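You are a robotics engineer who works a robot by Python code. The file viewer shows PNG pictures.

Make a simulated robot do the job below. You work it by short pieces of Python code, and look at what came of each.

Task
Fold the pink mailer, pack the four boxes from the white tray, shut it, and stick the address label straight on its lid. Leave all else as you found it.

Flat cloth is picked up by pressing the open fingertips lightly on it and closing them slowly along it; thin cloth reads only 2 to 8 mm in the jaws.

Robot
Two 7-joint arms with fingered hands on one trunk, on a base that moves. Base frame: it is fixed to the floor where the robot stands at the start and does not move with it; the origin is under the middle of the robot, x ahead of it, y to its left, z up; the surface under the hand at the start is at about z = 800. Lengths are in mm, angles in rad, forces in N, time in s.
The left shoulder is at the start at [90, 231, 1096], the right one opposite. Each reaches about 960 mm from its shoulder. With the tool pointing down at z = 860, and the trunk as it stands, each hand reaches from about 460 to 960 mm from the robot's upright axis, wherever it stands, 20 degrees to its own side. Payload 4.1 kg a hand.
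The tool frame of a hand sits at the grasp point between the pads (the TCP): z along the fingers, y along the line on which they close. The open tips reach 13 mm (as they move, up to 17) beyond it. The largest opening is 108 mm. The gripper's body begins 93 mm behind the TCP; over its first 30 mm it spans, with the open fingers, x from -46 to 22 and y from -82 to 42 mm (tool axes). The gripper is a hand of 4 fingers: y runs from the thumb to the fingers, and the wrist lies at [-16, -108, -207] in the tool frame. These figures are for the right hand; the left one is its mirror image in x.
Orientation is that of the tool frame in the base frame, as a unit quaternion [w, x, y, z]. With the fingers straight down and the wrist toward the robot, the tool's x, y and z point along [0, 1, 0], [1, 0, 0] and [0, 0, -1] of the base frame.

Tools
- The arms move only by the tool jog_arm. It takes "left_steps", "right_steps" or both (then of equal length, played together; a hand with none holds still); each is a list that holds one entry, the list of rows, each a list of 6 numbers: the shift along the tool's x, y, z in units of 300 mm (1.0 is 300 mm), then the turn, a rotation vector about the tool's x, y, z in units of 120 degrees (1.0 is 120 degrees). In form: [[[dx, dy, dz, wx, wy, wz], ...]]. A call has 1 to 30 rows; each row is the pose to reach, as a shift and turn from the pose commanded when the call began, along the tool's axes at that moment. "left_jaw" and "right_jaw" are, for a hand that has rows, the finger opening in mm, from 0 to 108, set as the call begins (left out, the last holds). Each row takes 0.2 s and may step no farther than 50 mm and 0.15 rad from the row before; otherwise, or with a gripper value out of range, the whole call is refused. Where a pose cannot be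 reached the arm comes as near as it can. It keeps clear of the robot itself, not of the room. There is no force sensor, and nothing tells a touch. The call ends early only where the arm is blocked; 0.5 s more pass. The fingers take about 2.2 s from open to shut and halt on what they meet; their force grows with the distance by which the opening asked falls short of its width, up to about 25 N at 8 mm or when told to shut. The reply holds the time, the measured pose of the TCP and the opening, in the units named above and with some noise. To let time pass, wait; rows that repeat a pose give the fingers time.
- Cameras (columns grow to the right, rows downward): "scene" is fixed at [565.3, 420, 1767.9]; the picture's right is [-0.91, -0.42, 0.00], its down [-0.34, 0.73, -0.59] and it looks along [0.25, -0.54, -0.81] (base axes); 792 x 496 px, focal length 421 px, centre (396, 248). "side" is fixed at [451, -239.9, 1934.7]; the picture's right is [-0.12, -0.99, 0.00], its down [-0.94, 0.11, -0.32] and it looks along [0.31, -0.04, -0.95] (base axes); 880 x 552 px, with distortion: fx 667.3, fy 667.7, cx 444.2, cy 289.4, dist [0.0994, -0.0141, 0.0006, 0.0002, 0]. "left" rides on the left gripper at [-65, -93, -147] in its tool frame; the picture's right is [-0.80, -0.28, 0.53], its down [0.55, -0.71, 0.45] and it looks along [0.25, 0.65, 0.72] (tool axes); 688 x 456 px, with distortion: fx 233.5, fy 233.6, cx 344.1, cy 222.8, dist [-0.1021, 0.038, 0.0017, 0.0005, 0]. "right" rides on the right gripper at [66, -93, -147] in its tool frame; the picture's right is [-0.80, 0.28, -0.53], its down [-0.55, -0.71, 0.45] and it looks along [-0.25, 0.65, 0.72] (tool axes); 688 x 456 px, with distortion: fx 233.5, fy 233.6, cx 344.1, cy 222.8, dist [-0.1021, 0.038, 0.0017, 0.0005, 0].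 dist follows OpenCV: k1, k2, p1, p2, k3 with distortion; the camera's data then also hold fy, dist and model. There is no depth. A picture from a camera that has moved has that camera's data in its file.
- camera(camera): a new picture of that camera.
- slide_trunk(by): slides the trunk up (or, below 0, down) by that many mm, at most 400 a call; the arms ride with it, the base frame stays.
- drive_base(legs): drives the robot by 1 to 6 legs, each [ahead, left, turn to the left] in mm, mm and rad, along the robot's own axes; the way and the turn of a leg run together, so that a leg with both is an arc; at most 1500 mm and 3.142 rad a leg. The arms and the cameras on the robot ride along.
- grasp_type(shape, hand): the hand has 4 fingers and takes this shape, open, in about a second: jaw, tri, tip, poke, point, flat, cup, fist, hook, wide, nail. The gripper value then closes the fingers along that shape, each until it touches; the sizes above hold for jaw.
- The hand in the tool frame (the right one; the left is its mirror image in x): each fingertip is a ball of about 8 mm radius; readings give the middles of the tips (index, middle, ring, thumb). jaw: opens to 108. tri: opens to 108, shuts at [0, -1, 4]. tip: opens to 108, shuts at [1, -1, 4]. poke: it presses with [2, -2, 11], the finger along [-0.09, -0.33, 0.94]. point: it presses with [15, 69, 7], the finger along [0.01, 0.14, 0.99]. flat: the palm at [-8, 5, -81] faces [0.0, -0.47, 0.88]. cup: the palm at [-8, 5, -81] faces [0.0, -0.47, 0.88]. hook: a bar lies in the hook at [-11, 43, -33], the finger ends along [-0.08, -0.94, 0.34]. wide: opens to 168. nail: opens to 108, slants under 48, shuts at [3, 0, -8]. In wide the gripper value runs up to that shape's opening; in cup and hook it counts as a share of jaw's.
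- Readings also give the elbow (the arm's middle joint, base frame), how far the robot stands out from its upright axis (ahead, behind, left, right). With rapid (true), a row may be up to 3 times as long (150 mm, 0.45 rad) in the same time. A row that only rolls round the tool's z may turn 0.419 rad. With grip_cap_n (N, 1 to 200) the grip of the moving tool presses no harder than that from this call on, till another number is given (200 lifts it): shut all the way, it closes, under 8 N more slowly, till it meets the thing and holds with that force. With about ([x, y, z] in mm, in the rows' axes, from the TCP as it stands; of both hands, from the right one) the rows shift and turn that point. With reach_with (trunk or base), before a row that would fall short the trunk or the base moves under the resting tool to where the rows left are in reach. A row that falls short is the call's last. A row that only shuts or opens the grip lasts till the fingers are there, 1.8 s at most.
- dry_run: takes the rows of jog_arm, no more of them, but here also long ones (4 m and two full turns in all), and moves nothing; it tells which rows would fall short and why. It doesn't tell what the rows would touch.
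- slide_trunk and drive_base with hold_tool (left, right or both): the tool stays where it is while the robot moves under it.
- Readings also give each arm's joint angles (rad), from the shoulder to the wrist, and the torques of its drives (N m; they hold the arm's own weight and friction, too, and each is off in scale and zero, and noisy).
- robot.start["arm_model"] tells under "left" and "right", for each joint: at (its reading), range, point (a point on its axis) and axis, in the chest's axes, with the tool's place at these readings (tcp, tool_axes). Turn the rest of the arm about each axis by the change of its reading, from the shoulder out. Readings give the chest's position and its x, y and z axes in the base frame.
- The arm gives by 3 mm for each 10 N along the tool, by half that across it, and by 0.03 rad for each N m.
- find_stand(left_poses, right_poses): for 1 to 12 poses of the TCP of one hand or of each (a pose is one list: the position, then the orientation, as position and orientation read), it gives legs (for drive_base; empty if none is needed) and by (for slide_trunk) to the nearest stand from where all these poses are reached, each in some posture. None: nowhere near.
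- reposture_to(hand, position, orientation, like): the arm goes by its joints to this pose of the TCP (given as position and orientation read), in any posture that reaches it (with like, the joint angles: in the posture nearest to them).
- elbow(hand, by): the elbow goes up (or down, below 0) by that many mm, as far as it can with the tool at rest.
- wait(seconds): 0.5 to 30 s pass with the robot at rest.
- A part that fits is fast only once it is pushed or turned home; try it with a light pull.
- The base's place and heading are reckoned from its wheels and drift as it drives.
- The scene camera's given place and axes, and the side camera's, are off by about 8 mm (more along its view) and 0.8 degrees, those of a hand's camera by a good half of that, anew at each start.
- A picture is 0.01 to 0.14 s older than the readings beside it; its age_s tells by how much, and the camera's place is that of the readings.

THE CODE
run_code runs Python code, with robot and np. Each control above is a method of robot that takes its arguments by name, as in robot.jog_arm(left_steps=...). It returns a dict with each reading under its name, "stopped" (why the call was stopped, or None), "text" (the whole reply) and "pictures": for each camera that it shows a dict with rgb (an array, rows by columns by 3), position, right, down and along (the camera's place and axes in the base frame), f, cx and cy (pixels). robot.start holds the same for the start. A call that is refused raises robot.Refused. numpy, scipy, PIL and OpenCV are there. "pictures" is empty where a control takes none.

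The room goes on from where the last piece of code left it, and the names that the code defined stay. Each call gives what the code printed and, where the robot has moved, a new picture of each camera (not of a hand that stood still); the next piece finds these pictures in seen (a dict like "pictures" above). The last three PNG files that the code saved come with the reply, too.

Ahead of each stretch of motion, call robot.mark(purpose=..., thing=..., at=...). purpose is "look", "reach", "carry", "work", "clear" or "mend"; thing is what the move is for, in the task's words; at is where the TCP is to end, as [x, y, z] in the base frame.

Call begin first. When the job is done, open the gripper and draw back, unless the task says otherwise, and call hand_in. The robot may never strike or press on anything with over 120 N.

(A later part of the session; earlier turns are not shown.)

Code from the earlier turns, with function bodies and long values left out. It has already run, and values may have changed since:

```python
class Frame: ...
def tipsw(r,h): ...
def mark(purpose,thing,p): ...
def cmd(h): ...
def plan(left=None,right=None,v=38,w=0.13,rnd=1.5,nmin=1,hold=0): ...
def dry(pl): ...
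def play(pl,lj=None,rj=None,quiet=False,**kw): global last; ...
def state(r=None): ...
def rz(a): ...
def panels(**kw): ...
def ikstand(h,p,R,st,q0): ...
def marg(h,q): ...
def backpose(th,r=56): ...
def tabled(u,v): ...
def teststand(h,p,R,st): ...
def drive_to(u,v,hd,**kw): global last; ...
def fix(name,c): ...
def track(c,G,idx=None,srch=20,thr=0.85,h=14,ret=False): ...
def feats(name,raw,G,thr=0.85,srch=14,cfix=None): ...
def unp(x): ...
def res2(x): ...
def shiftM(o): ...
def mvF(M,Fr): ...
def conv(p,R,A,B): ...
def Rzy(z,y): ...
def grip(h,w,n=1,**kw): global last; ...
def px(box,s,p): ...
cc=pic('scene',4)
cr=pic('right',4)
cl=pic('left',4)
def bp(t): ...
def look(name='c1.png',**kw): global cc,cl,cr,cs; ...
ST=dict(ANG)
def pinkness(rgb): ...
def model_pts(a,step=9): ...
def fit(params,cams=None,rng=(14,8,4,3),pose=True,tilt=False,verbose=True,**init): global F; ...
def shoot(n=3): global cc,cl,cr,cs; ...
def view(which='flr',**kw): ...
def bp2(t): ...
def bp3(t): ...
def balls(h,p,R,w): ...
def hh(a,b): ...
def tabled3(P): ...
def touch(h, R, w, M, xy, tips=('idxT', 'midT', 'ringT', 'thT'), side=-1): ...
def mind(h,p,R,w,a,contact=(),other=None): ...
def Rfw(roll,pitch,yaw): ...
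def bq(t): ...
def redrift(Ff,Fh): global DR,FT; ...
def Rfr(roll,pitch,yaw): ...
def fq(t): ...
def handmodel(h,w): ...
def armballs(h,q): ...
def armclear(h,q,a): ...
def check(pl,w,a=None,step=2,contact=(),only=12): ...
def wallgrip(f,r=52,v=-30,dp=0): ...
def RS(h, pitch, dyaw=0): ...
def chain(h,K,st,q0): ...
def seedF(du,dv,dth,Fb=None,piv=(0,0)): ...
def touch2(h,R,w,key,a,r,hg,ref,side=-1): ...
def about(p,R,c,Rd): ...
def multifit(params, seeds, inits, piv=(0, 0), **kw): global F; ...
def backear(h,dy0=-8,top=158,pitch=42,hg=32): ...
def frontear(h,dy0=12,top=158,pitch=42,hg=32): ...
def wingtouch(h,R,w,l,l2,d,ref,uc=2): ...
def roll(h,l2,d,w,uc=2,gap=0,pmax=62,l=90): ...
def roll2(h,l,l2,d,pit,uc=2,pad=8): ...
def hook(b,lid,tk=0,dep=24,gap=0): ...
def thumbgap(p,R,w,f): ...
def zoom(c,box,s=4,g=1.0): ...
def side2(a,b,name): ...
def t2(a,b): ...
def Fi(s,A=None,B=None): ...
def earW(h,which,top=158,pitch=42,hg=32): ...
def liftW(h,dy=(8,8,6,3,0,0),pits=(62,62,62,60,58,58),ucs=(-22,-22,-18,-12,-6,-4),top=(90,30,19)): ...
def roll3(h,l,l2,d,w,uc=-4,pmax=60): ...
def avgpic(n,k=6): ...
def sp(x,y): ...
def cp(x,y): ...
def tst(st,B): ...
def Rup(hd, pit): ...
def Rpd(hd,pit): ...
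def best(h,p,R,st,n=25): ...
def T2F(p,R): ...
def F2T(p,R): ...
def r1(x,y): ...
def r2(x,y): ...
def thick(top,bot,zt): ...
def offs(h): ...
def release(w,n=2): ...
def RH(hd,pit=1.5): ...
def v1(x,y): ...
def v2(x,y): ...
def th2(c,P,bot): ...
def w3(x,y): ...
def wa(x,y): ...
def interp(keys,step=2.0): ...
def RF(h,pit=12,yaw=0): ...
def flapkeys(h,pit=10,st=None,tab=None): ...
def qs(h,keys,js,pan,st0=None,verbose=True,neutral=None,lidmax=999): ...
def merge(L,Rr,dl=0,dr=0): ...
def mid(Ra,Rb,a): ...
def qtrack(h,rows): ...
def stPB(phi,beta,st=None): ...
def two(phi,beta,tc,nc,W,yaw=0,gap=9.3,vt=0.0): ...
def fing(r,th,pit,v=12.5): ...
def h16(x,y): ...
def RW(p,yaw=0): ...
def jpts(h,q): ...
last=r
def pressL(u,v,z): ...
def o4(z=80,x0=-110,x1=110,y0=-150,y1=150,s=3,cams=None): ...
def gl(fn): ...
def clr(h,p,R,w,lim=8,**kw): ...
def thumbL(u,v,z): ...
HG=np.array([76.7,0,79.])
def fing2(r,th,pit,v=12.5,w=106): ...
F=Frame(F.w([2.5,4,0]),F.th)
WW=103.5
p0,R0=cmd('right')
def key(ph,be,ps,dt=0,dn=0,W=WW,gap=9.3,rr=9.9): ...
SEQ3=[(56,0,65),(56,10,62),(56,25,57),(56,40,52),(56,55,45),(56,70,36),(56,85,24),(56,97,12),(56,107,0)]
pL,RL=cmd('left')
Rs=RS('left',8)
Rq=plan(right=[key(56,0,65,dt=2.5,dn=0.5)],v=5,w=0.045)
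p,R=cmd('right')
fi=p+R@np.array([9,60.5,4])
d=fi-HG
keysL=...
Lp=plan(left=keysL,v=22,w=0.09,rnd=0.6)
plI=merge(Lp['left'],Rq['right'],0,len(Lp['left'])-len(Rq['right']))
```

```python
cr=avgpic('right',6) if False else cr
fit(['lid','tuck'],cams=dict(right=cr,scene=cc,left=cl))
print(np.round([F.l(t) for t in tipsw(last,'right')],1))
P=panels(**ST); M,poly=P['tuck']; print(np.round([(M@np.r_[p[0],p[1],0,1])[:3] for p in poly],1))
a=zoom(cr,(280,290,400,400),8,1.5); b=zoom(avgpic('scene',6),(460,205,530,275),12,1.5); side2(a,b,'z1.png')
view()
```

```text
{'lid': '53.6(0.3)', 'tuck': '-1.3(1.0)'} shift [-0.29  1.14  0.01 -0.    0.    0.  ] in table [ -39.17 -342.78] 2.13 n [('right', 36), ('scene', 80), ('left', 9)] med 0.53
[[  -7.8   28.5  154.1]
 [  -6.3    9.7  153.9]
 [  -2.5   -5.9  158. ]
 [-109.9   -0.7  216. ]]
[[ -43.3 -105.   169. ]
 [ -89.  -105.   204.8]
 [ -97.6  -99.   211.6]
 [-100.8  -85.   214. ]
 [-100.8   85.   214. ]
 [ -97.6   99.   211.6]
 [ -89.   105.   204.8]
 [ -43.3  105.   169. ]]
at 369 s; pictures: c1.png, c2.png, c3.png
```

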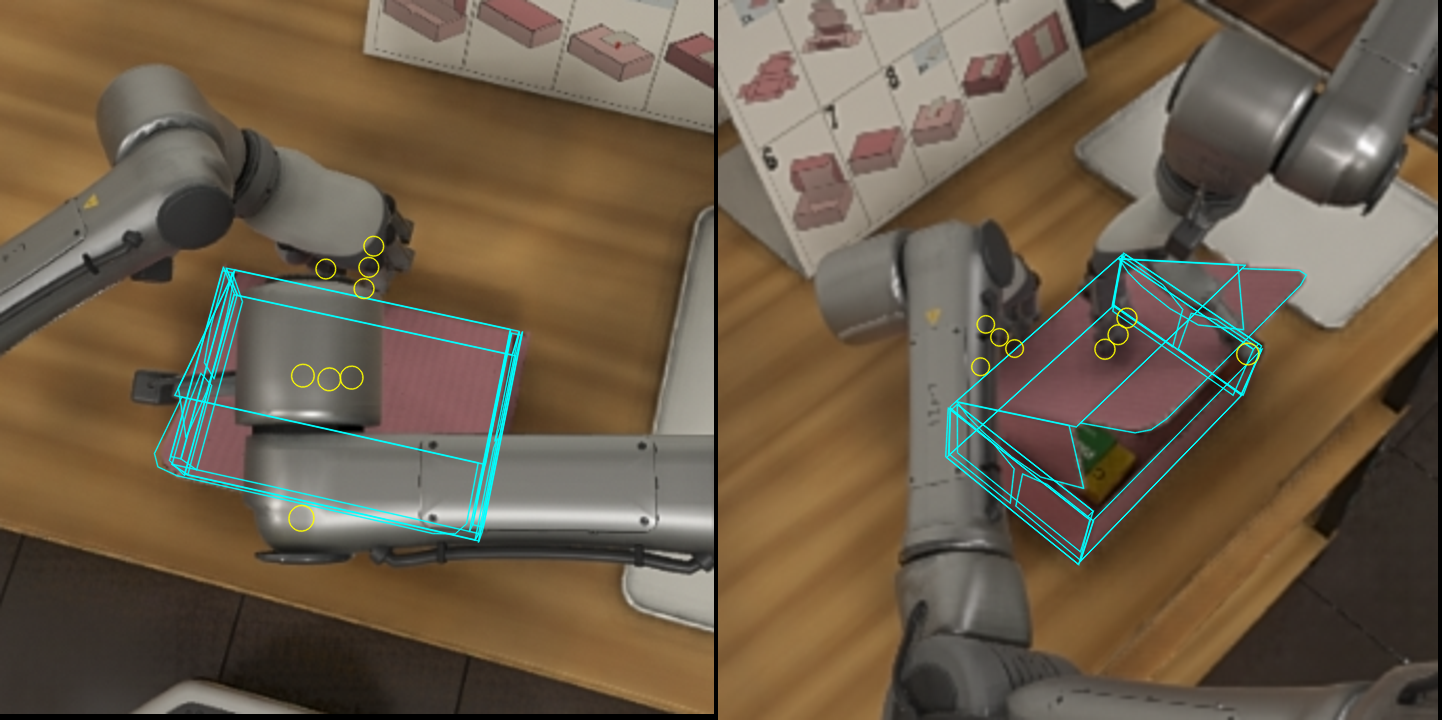

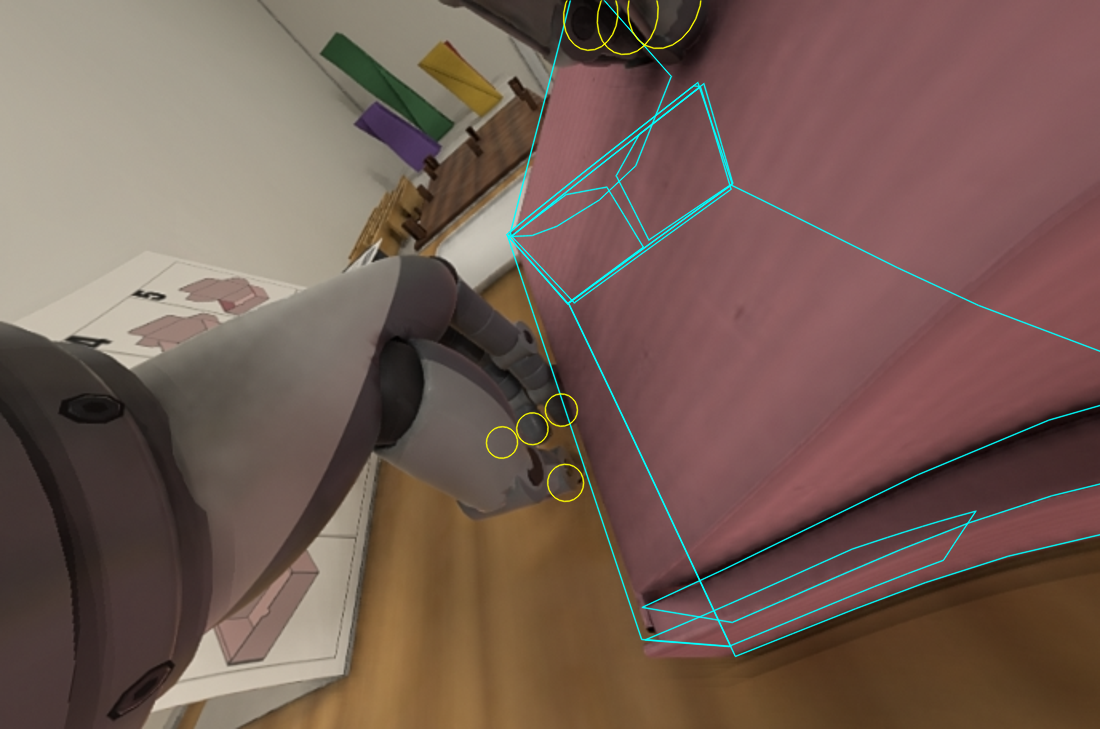

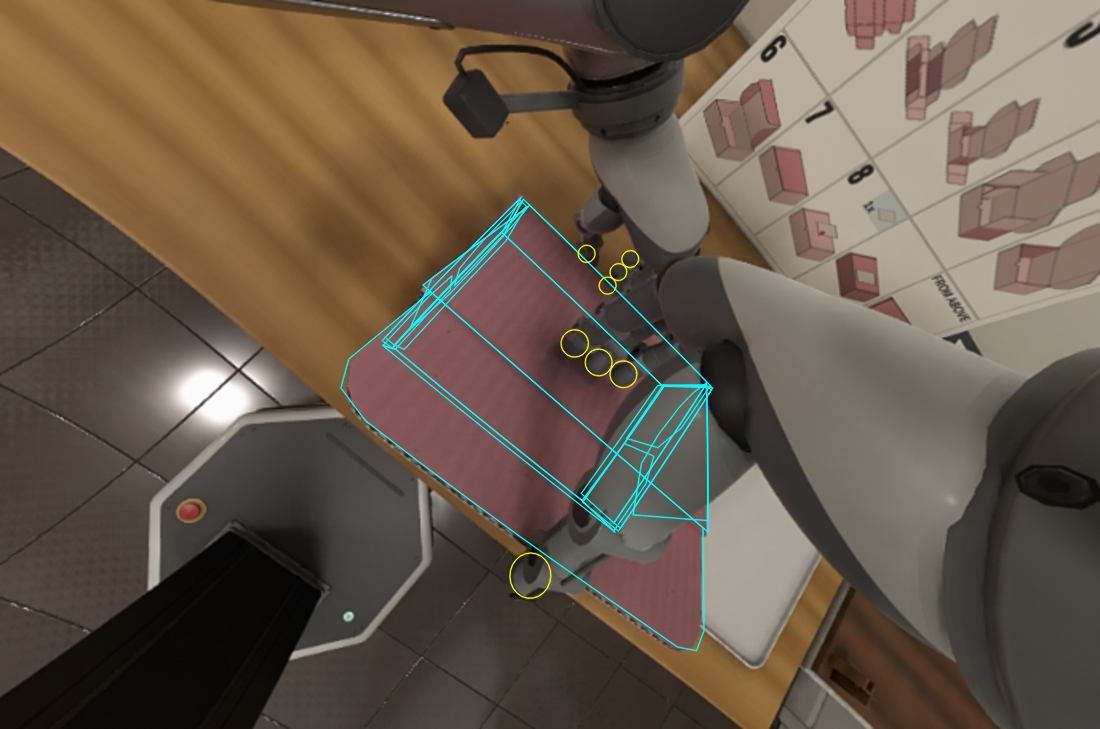

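View /tmp/z1.png

```text
The path /tmp/z1.png does not exist. Please provide a valid path.
```

```python
a=zoom(cr,(280,290,400,400),8,1.5); b=zoom(avgpic('scene',6),(460,205,530,275),12,1.5); side2(a,b,'z1.png')
Fk=F; STk=dict(ST)
for init in [dict(lid=54,tuck=3),dict(lid=55.5,tuck=1),dict(lid=53,tuck=6)]:
    F=Fk; ST.update(STk); ST.update(init)
    fit(['lid','tuck'],cams=dict(right=cr))
    P=panels(**ST); M,poly=P['tuck']; e=(M@np.r_[poly[3][0],poly[3][1],0,1])[:3]
    print(np.round(e,1),np.round(F.l(tipsw(last,'right')[3]),1))
F=Fk; ST.update(STk)
```

```text
{'lid': '53.8(0.4)', 'tuck': '1.1(1.4)'} shift [ 0.79 -0.39 -0.16  0.   -0.    0.  ] in table [ -38.37 -343.14] 1.97 n [('right', 36)] med 0.41
[-102.9  -85.   211.2] [-110.7   -0.6  216. ]
{'lid': '53.8(0.4)', 'tuck': '1.1(1.4)'} shift [ 0.98 -0.31 -0.07  0.   -0.    0.  ] in table [ -38.18 -343.05] 2.06 n [('right', 36)] med 0.38
[-103.1  -85.   211. ] [-110.9   -0.5  216. ]
{'lid': '53.8(0.4)', 'tuck': '1.0(1.4)'} shift [ 0.8  -0.36 -0.14  0.   -0.    0.  ] in table [ -38.36 -343.11] 1.98 n [('right', 36)] med 0.33
[-102.9  -85.   211.2] [-110.7   -0.6  216. ]
at 369 s; pictures: z1.png
```

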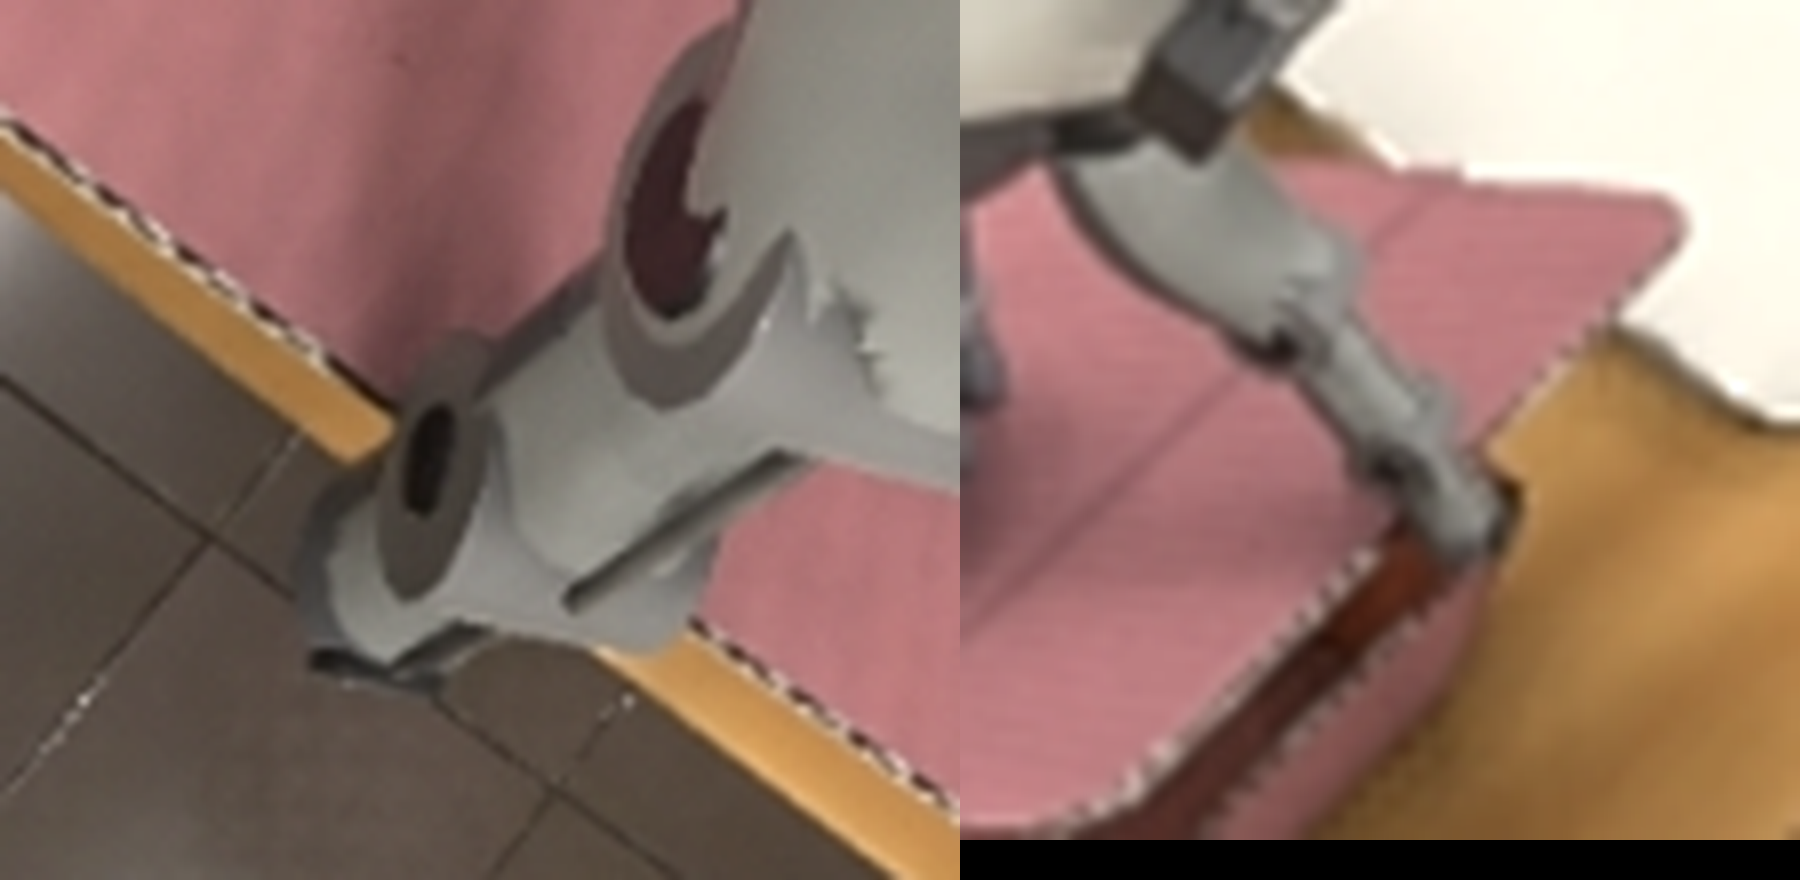

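```python
F=Frame(F.w([0.4,-0.2,0]),F.th); ST.update(lid=54,tuck=1)
print(np.round(cmd('right')[0],1),np.round(cmd('left')[0],1))
KA=[key(54,10,66,gap=10),key(55,25,60,gap=10.5),key(56,35,56,gap=11.5),key(56,47,51,gap=12.5)]
for p,R in KA: print(np.round(p,1),np.round(p+R@np.array([-6.7,-60.1,2.5]),1))
Rq=plan(right=KA,v=8,w=0.06,rnd=0.5); Lp=plan(left=[(np.array([98.,22,45.]),Rs)],v=3)
plJ=merge(Lp['left'],Rq['right'],0,0)
print(len(plJ['right']))
mark('work','pink mailer tuck flap',key(56,107,0)[0])
play(plJ,quiet=True); state()
ST.update(lid=56.5,tuck=44); shoot()
fit(['lid','tuck'],cams=dict(right=cr,scene=cc,left=cl))
P=panels(**ST); M,poly=P['tuck']; print('edge',np.round((M@np.r_[poly[3][0],poly[3][1],0,1])[:3],1))
print(np.round([F.l(t) for t in tipsw(last,'right')],1))
view()
```

```text
[-59.4  12.9 186.7] [103.   23.4  45. ]
[-62.8  13.1 184.9] [-117.2   -1.3  207.3]
[-68.7  13.6 173.4] [-126.3   -1.3  184.5]
[-71.   13.7 164.5] [-129.6   -1.3  167.3]
[-70.   13.7 156.3] [-128.4   -1.3  151. ]
11
left at [98.14 20.38 45.5 ] off [ 0.14 -1.62  0.5 ] rot [ 0.12 -0.14 -0.19] w 2.9 
   q [ 0.62  0.29 -0.66  1.46  1.16 -1.18 -0.81] tq [19.7   1.04  5.53  9.2  -0.14  0.47  0.24] 
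   tips [[-9.4, 8.6, 4.5], [9.7, 10.4, 5.5], [27.2, 10.6, -0.5], [-0.6, -10.3, 3.8]]
right at [-68.51  13.86 158.9 ] off [1.48 0.2  2.57] rot [ 0.04 -0.09 -0.21] w 101.8 
   q [ 1.07  0.67 -1.77  2.41  0.18 -1.64  1.92] tq [15.48  2.83  6.89  6.51 -1.24 -0.05 -0.02] 
   tips [[8.7, 56.2, 5.3], [-10.1, 59.9, 4.2], [-25.8, 60.6, 0.3], [-6.7, -60.1, 2.5]]
{'lid': '55.6(0.6)', 'tuck': '76.2(1.7)'} shift [-3.29  0.21  0.79  0.    0.   -0.  ] in table [ -42.06 -342.88] 2.92 n [('right', 26), ('scene', 44), ('left', 9)] med 0.62
edge [-101.2  -85.   116.6]
[[ -10.1   30.1  156.4]
 [  -4.2   11.8  157.7]
 [  -1.8   -3.7  161.6]
 [-123.7    0.6  153.4]]
at 372 s; pictures: scene, right, left, side, c1.png, c2.png, c3.png
```

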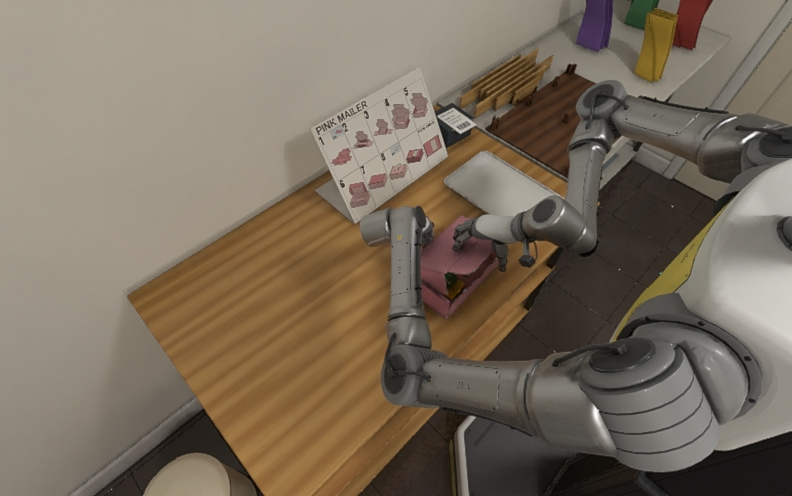

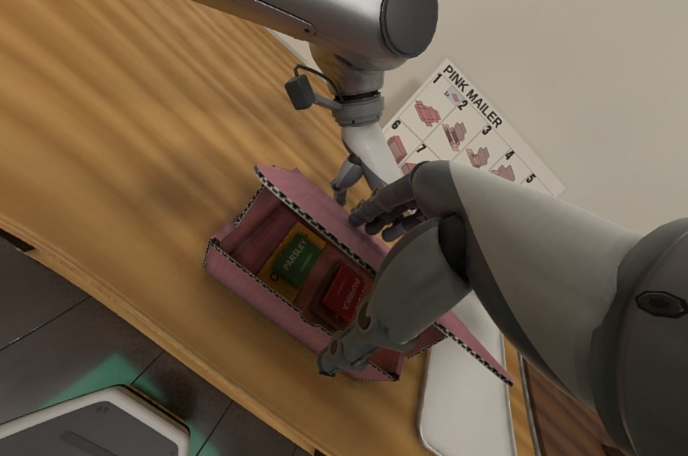

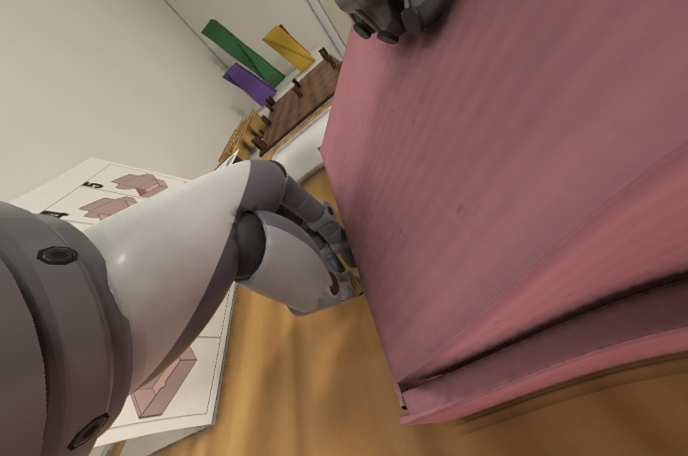

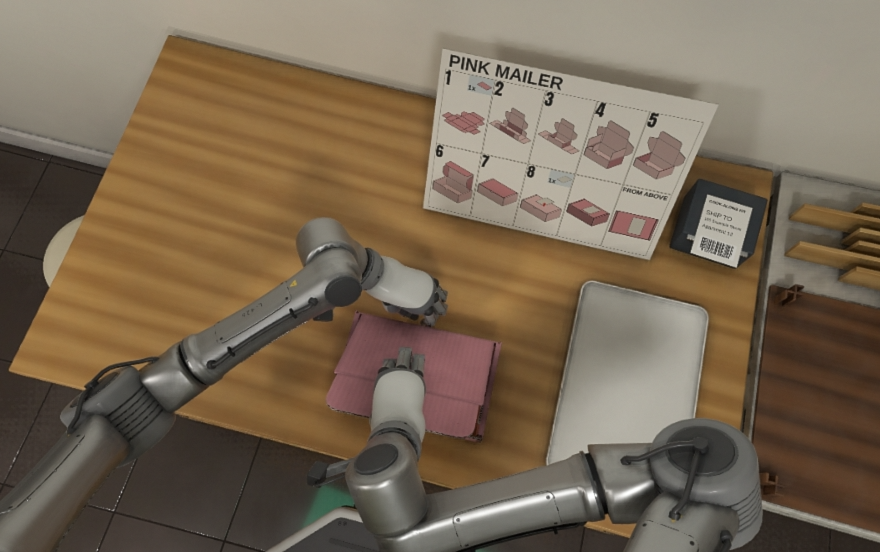

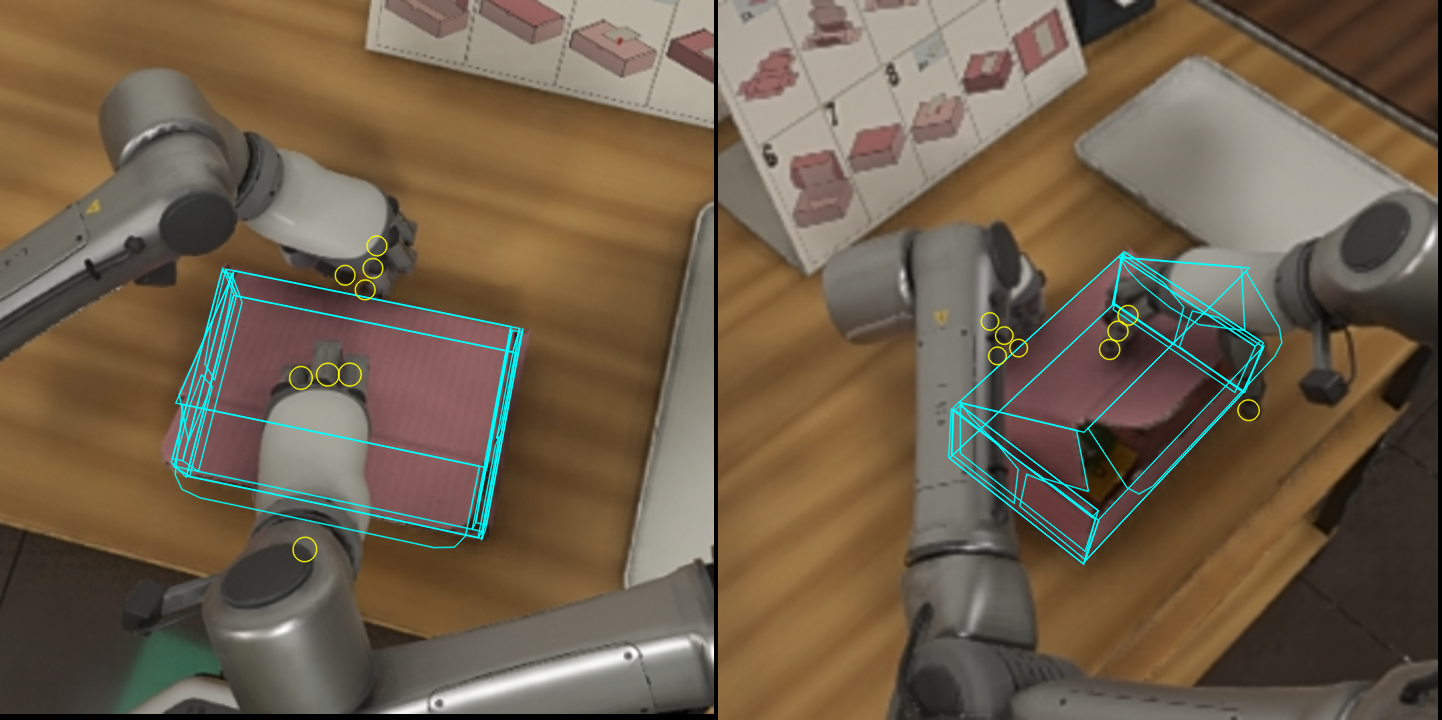

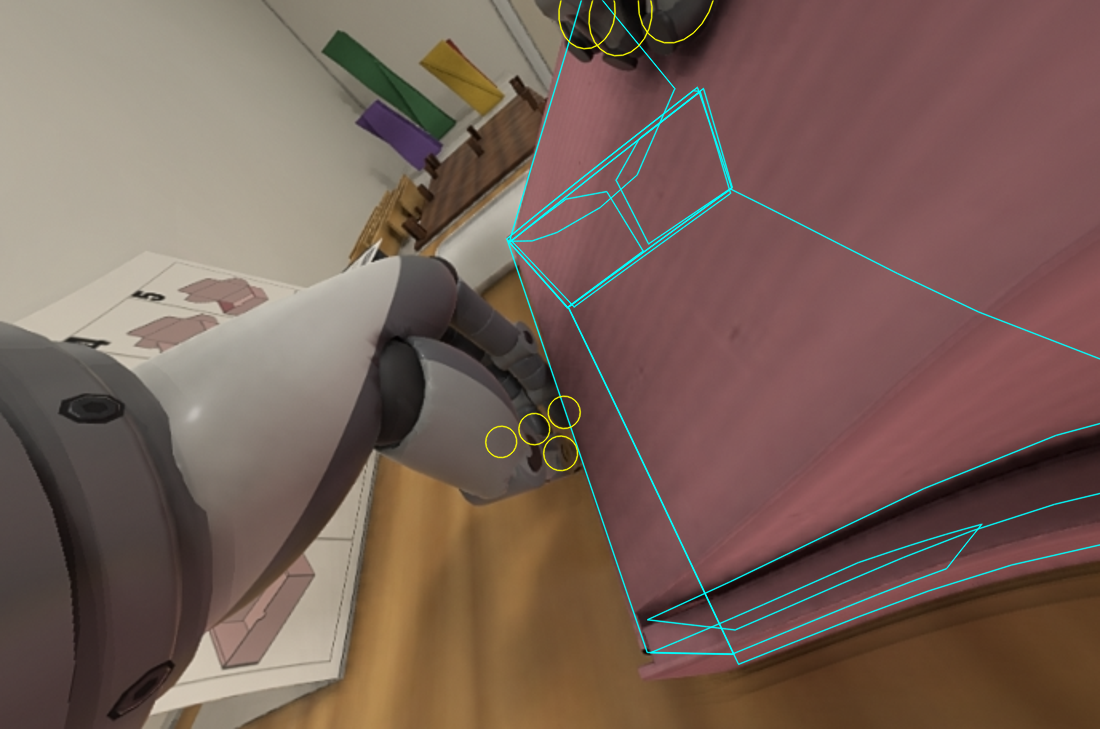

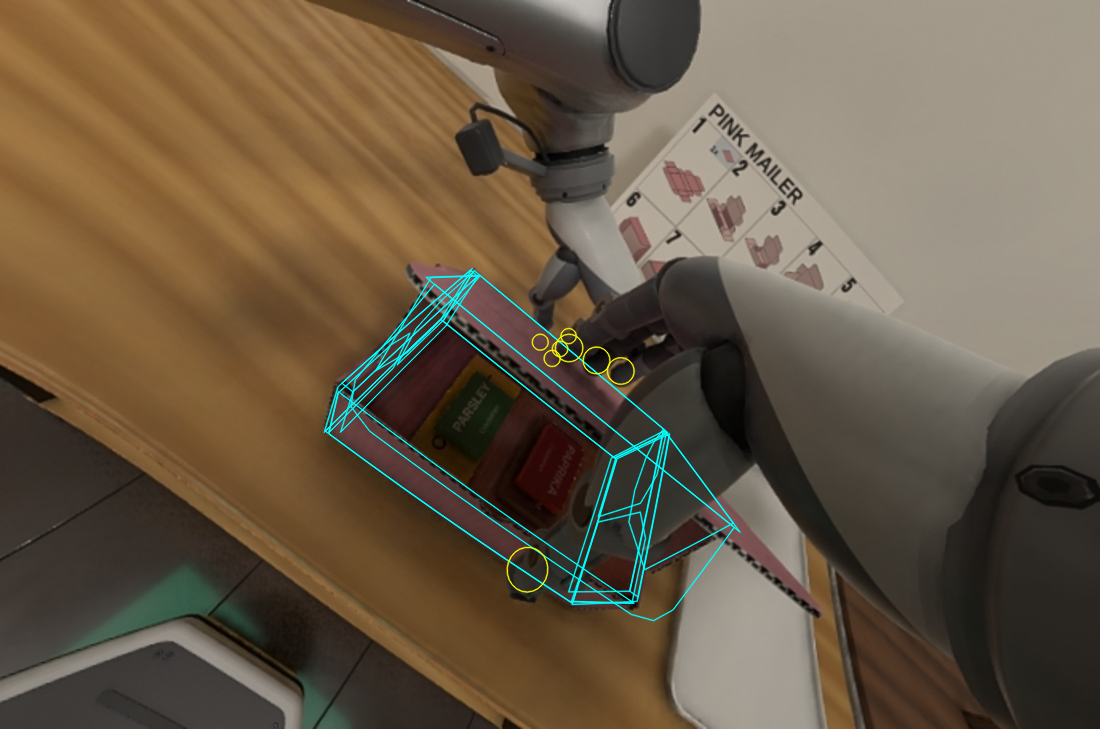

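```python
ST.update(lid=54,tuck=-3,b=89.5); F=Frame(F.w([1,0,0]),F.th)
fit(['lid','tuck'])
fit(['lid','tuck','f'],cams=dict(right=cr,left=cl))
P=panels(**ST); M,poly=P['tuck']; print('edge',np.round((M@np.r_[poly[3][0],poly[3][1],0,1])[:3],1))
print(np.round([F.l(t) for t in tipsw(last,'right')],1)); print(np.round([F.l(t) for t in tipsw(last,'left')],1))
view()
```

```text
{'lid': '52.7(0.2)', 'tuck': '-1.5(0.6)'} shift [-0.65 -1.24 -0.38 -0.   -0.    0.  ] in table [ -41.65 -344.1 ] 2.54 n [('side', 67), ('scene', 62), ('left', 9), ('right', 93)] med 0.71
{'lid': '53.2(0.3)', 'tuck': '-1.0(0.6)', 'f': '84.9(0.4)'} shift [ 0.97  1.88 -0.62  0.    0.    0.  ] in table [ -40.76 -342.18] 1.92 n [('right', 90), ('left', 10)] med 0.54
edge [-100.   -85.   215.1]
[[ -12.    29.2  156.4]
 [  -5.7   11.1  157.7]
 [  -3.    -4.4  161.6]
 [-125.    -2.2  153.4]]
[[ 90.6  10.7  42.2]
 [109.7   8.8  41.5]
 [127.2   9.5  47.5]
 [ 99.4  29.6  40.3]]
at 372 s; pictures: c1.png, c2.png, c3.png
```

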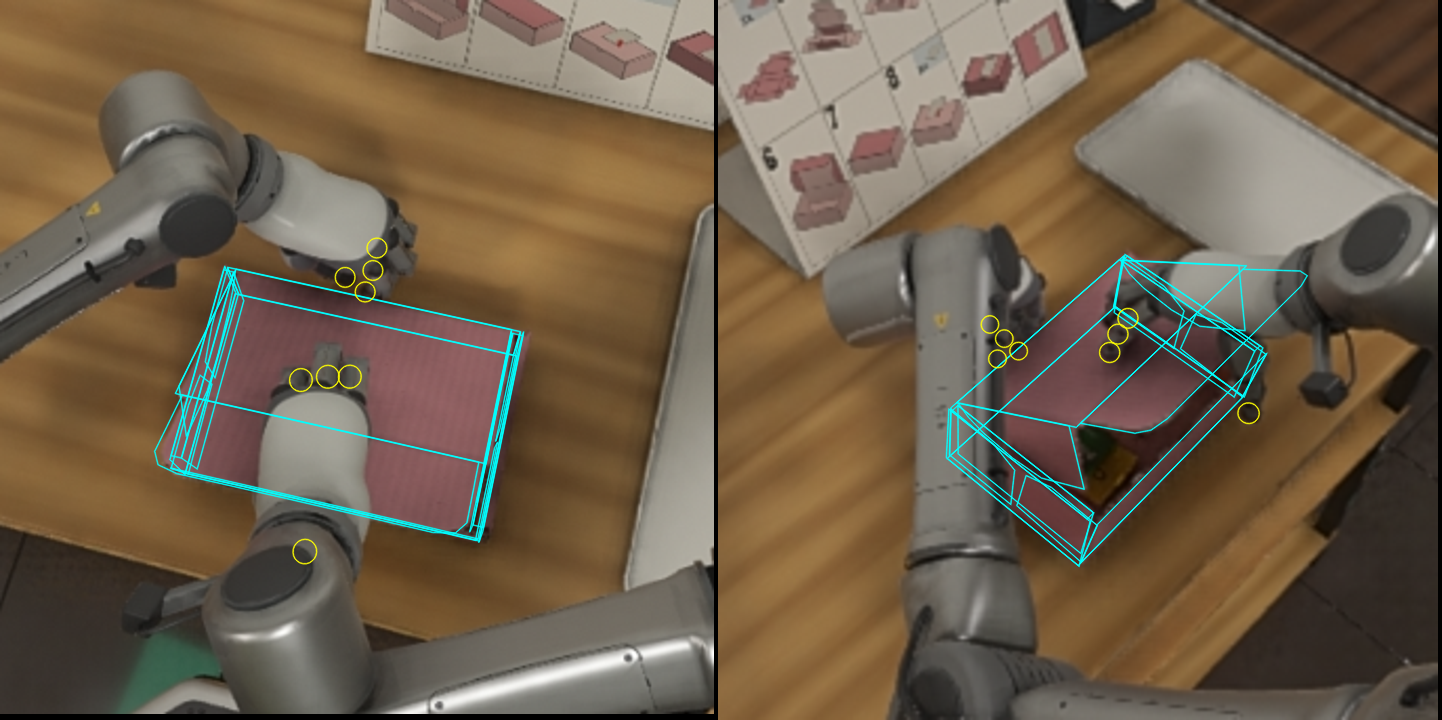

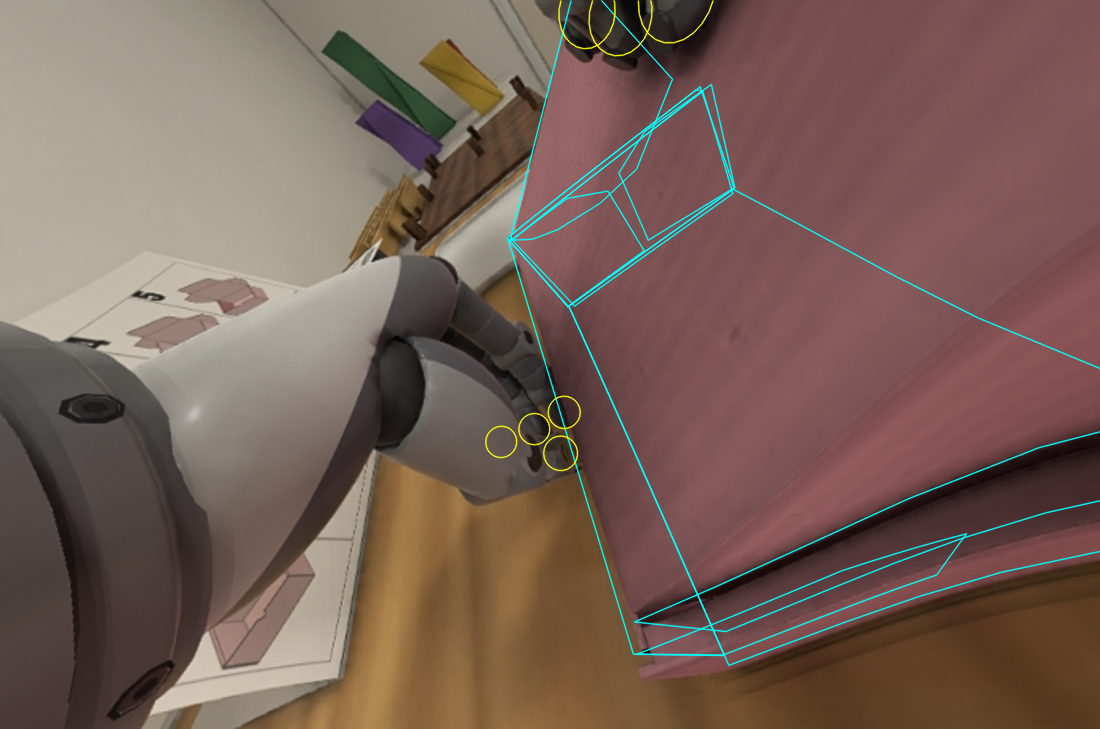

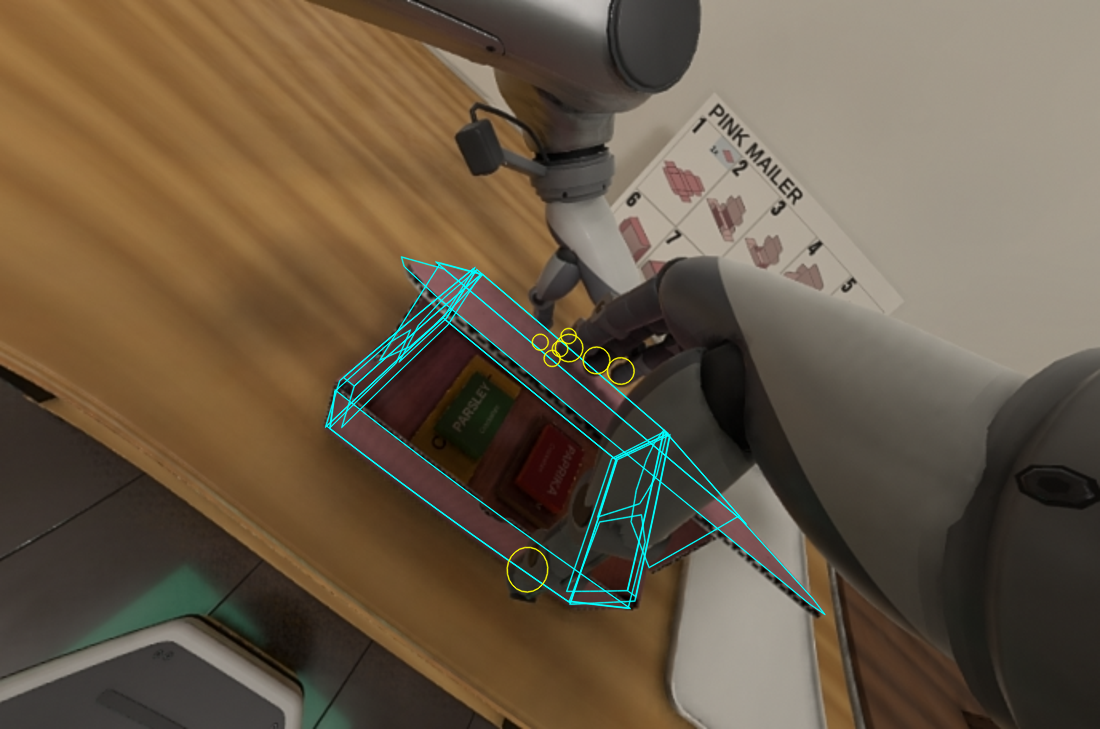

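```python
ST.update(f=87,lid=53.2,tuck=-1)
qR=np.array(last['right_joint angles']); J=jpts('right',qR); print(np.round(J))
def wd(p,R):
    pw,Rw=F2T(p,R); w_=pw+Rw@np.array([-16,-108,-207.]); return round(float(np.linalg.norm(w_-J[1])))
print('now',wd(*cmd('right')),qR[3])
SEQ4=[(54,0,42,10),(54,10,41,10),(55,25,38,10.5),(56,40,33,13),(56,55,27,15),(56,70,19,15),(56,85,10,14),(56,97,3,13),(56,107,-3,12)]
K4=[key(a,b,c,gap=g,rr=9.2) for a,b,c,g in SEQ4]
for (p,R),s in zip(K4,SEQ4):
    th_=p+R@np.array([-6.7,-60.1,2.5]); fi=p+R@np.array([9,60.5,4]); d=fi-HG
    print(s,np.round(p,1),round(float(np.degrees(np.arcsin(R[2,1]))),1),'thumb',np.round(th_,1),'r',round(float(np.hypot(d[0],d[2]))),'dist',wd(p,R))
```

```text
[[-477. -465.  528.]
 [-458. -535.  539.]
 [-364. -590.  502.]
 [-137. -693.  397.]
 [-164. -593.  359.]
 [-225. -367.  362.]
 [-191. -361.  320.]
 [-111. -331.  161.]]
now 340 2.407
(54, 0, 42, 10) [-54.7  12.6 189.4] -32.7 thumb [-105.1   -1.3  219.9] r 112 dist 446
(54, 10, 41, 10) [-59.5  13.  184.5] -26.0 thumb [-113.2   -1.3  208.6] r 114 dist 418
(55, 25, 38, 10.5) [-65.7  13.5 173.4] -14.7 thumb [-123.    -1.3  186.2] r 115 dist 378
(56, 40, 33, 13) [-68.1  13.7 162. ] -3.0 thumb [-126.7   -1.3  162.6] r 115 dist 349
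(56, 55, 27, 15) [-65.4  13.6 152.3] 6.5 thumb [-123.4   -1.3  143. ] r 113 dist 340
(56, 70, 19, 15) [-58.5  13.4 141.5] 13.2 thumb [-115.    -1.3  125.2] r 106 dist 345
(56, 85, 10, 14) [-46.8  13.3 129.5] 16.0 thumb [-102.4   -1.3  110.6] r 92 dist 360
(56, 97, 3, 13) [-34.2  13.3 120.3] 15.7 thumb [-89.9  -1.3 101.5] r 76 dist 374
(56, 107, -3, 12) [-22.   13.4 112.7] 13.5 thumb [-78.4  -1.3  96.2] r 60 dist 387
at 372 s; pictures: none, as the robot has not moved
```

```python
KB=[key(54.5,25,60,dt=1,gap=11),key(54,10,66,dt=2,gap=10.5),key(54,0,70,dt=2,gap=10),two(54,0,82.5,10.5,WW,8,10)[:2],two(54,0,78.7,11.5,WW,8,10)[:2]]
for p,R in KB:
    th_=p+R@np.array([-6.7,-60.1,2.5]); fi=p+R@np.array([9,60.5,4]); d=fi-HG
    print(np.round(p,1),'thumb',np.round(th_,1),'r',round(float(np.hypot(d[0],d[2])),1))
Rq=plan(right=[KB[0],KB[1],KB[2],(*KB[3],5),(*KB[4],4)],v=12,w=0.1,rnd=0.4); Lp=plan(left=[(np.array([97.,21,45.]),Rs)],v=2)
plJ=merge(Lp['left'],Rq['right'],0,0)
print(len(plJ['right']))
mark('mend','pink mailer tuck flap',KB[-1][0])
play(plJ,quiet=True); state()
ST.update(lid=54.5,tuck=0); shoot()
fit(['lid','tuck'])
fit(['lid','tuck'],cams=dict(right=cr))
def edge():
    P=panels(**ST); M,poly=P['tuck']; e=(M@np.r_[poly[3][0],poly[3][1],0,1])[:3]; c=(M@np.r_[poly[0][0],poly[0][1],0,1])[:3]
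    t=F.l(tipsw(last,'right')[3]); d=(e-c)[[0,2]]; d/=np.linalg.norm(d); n=np.array([d[1],-d[0]]); w_=(t-e)[[0,2]]
    print('edge',np.round(e[[0,2]],1),'thumb',np.round(t,1),'dtc %.1f nc %.1f'%(w_@d,w_@n),'phi %.1f beta %.1f'%(ST['lid']+ST['b']-90,ST['tuck']))
edge()
print(np.round([F.l(t) for t in tipsw(last,'right')],1)); print(np.round([F.l(t) for t in tipsw(last,'left')],1))
view()
```

```text
[-68.7  13.6 175.3] thumb [-126.3   -1.3  186.4] r 119.0
[-64.4  13.1 186.2] thumb [-119.    -1.3  208.2] r 119.2
[-60.   12.7 191.3] thumb [-111.3   -1.3  220.1] r 117.8
[-56.1  12.5 192.8] thumb [-105.7   -1.3  224.8] r 115.7
[-52.8  12.4 191. ] thumb [-102.    -1.3  223.4] r 111.9
9
left at [97.81 21.14 44.7 ] off [ 0.81  0.14 -0.3 ] rot [ 0.12 -0.13  0.02] w 2.9 
   q [ 0.61  0.28 -0.65  1.47  1.14 -1.19 -0.82] tq [20.26  0.31  5.17  8.96 -0.2   0.49  0.32] 
   tips [[-9.4, 8.6, 4.5], [9.7, 10.4, 5.5], [27.2, 10.6, -0.5], [-0.6, -10.3, 3.8]]
right at [-51.44  12.29 192.3 ] off [ 1.31 -0.12  1.35] rot [ 0.34 -0.56  0.01] w 100.0 
   q [ 1.27  0.7  -1.45  2.17  1.25 -1.42  1.57] tq [18.06  5.13  7.77  2.06 -1.23  0.03 -0.04] 
   tips [[7.5, 55.3, 5.2], [-9.6, 61.3, 4.2], [-25.8, 60.6, 0.3], [-7.5, -60.1, 0.4]]
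{'lid': '52.0(0.2)', 'tuck': '-10.1(0.7)'} shift [-1.05 -2.01  2.13  0.   -0.    0.  ] in table [ -41.74 -344.22] 4.05 n [('side', 35), ('scene', 82), ('left', 10), ('right', 35)] med 0.65
{'lid': '51.6(0.4)', 'tuck': '-6.3(1.3)'} shift [ 0.04 -0.25 -0.13  0.   -0.    0.  ] in table [ -41.68 -344.46] 3.92 n [('right', 36)] med 0.39
edge [-91.4 225.1] thumb [-98.6   3.5 225.9] dtc 5.7 nc -4.6 phi 51.1 beta -6.3
[[ -8.2  28.4 156.8]
 [ -1.   12.  154.2]
 [  2.3  -4.  157.7]
 [-98.6   3.5 225.9]]
[[ 89.9  11.1  41.4]
 [108.9   8.5  40.7]
 [126.4   8.6  46.7]
 [ 99.3  29.6  39.5]]
at 375 s; pictures: scene, right, side, c1.png, c2.png, c3.png
```

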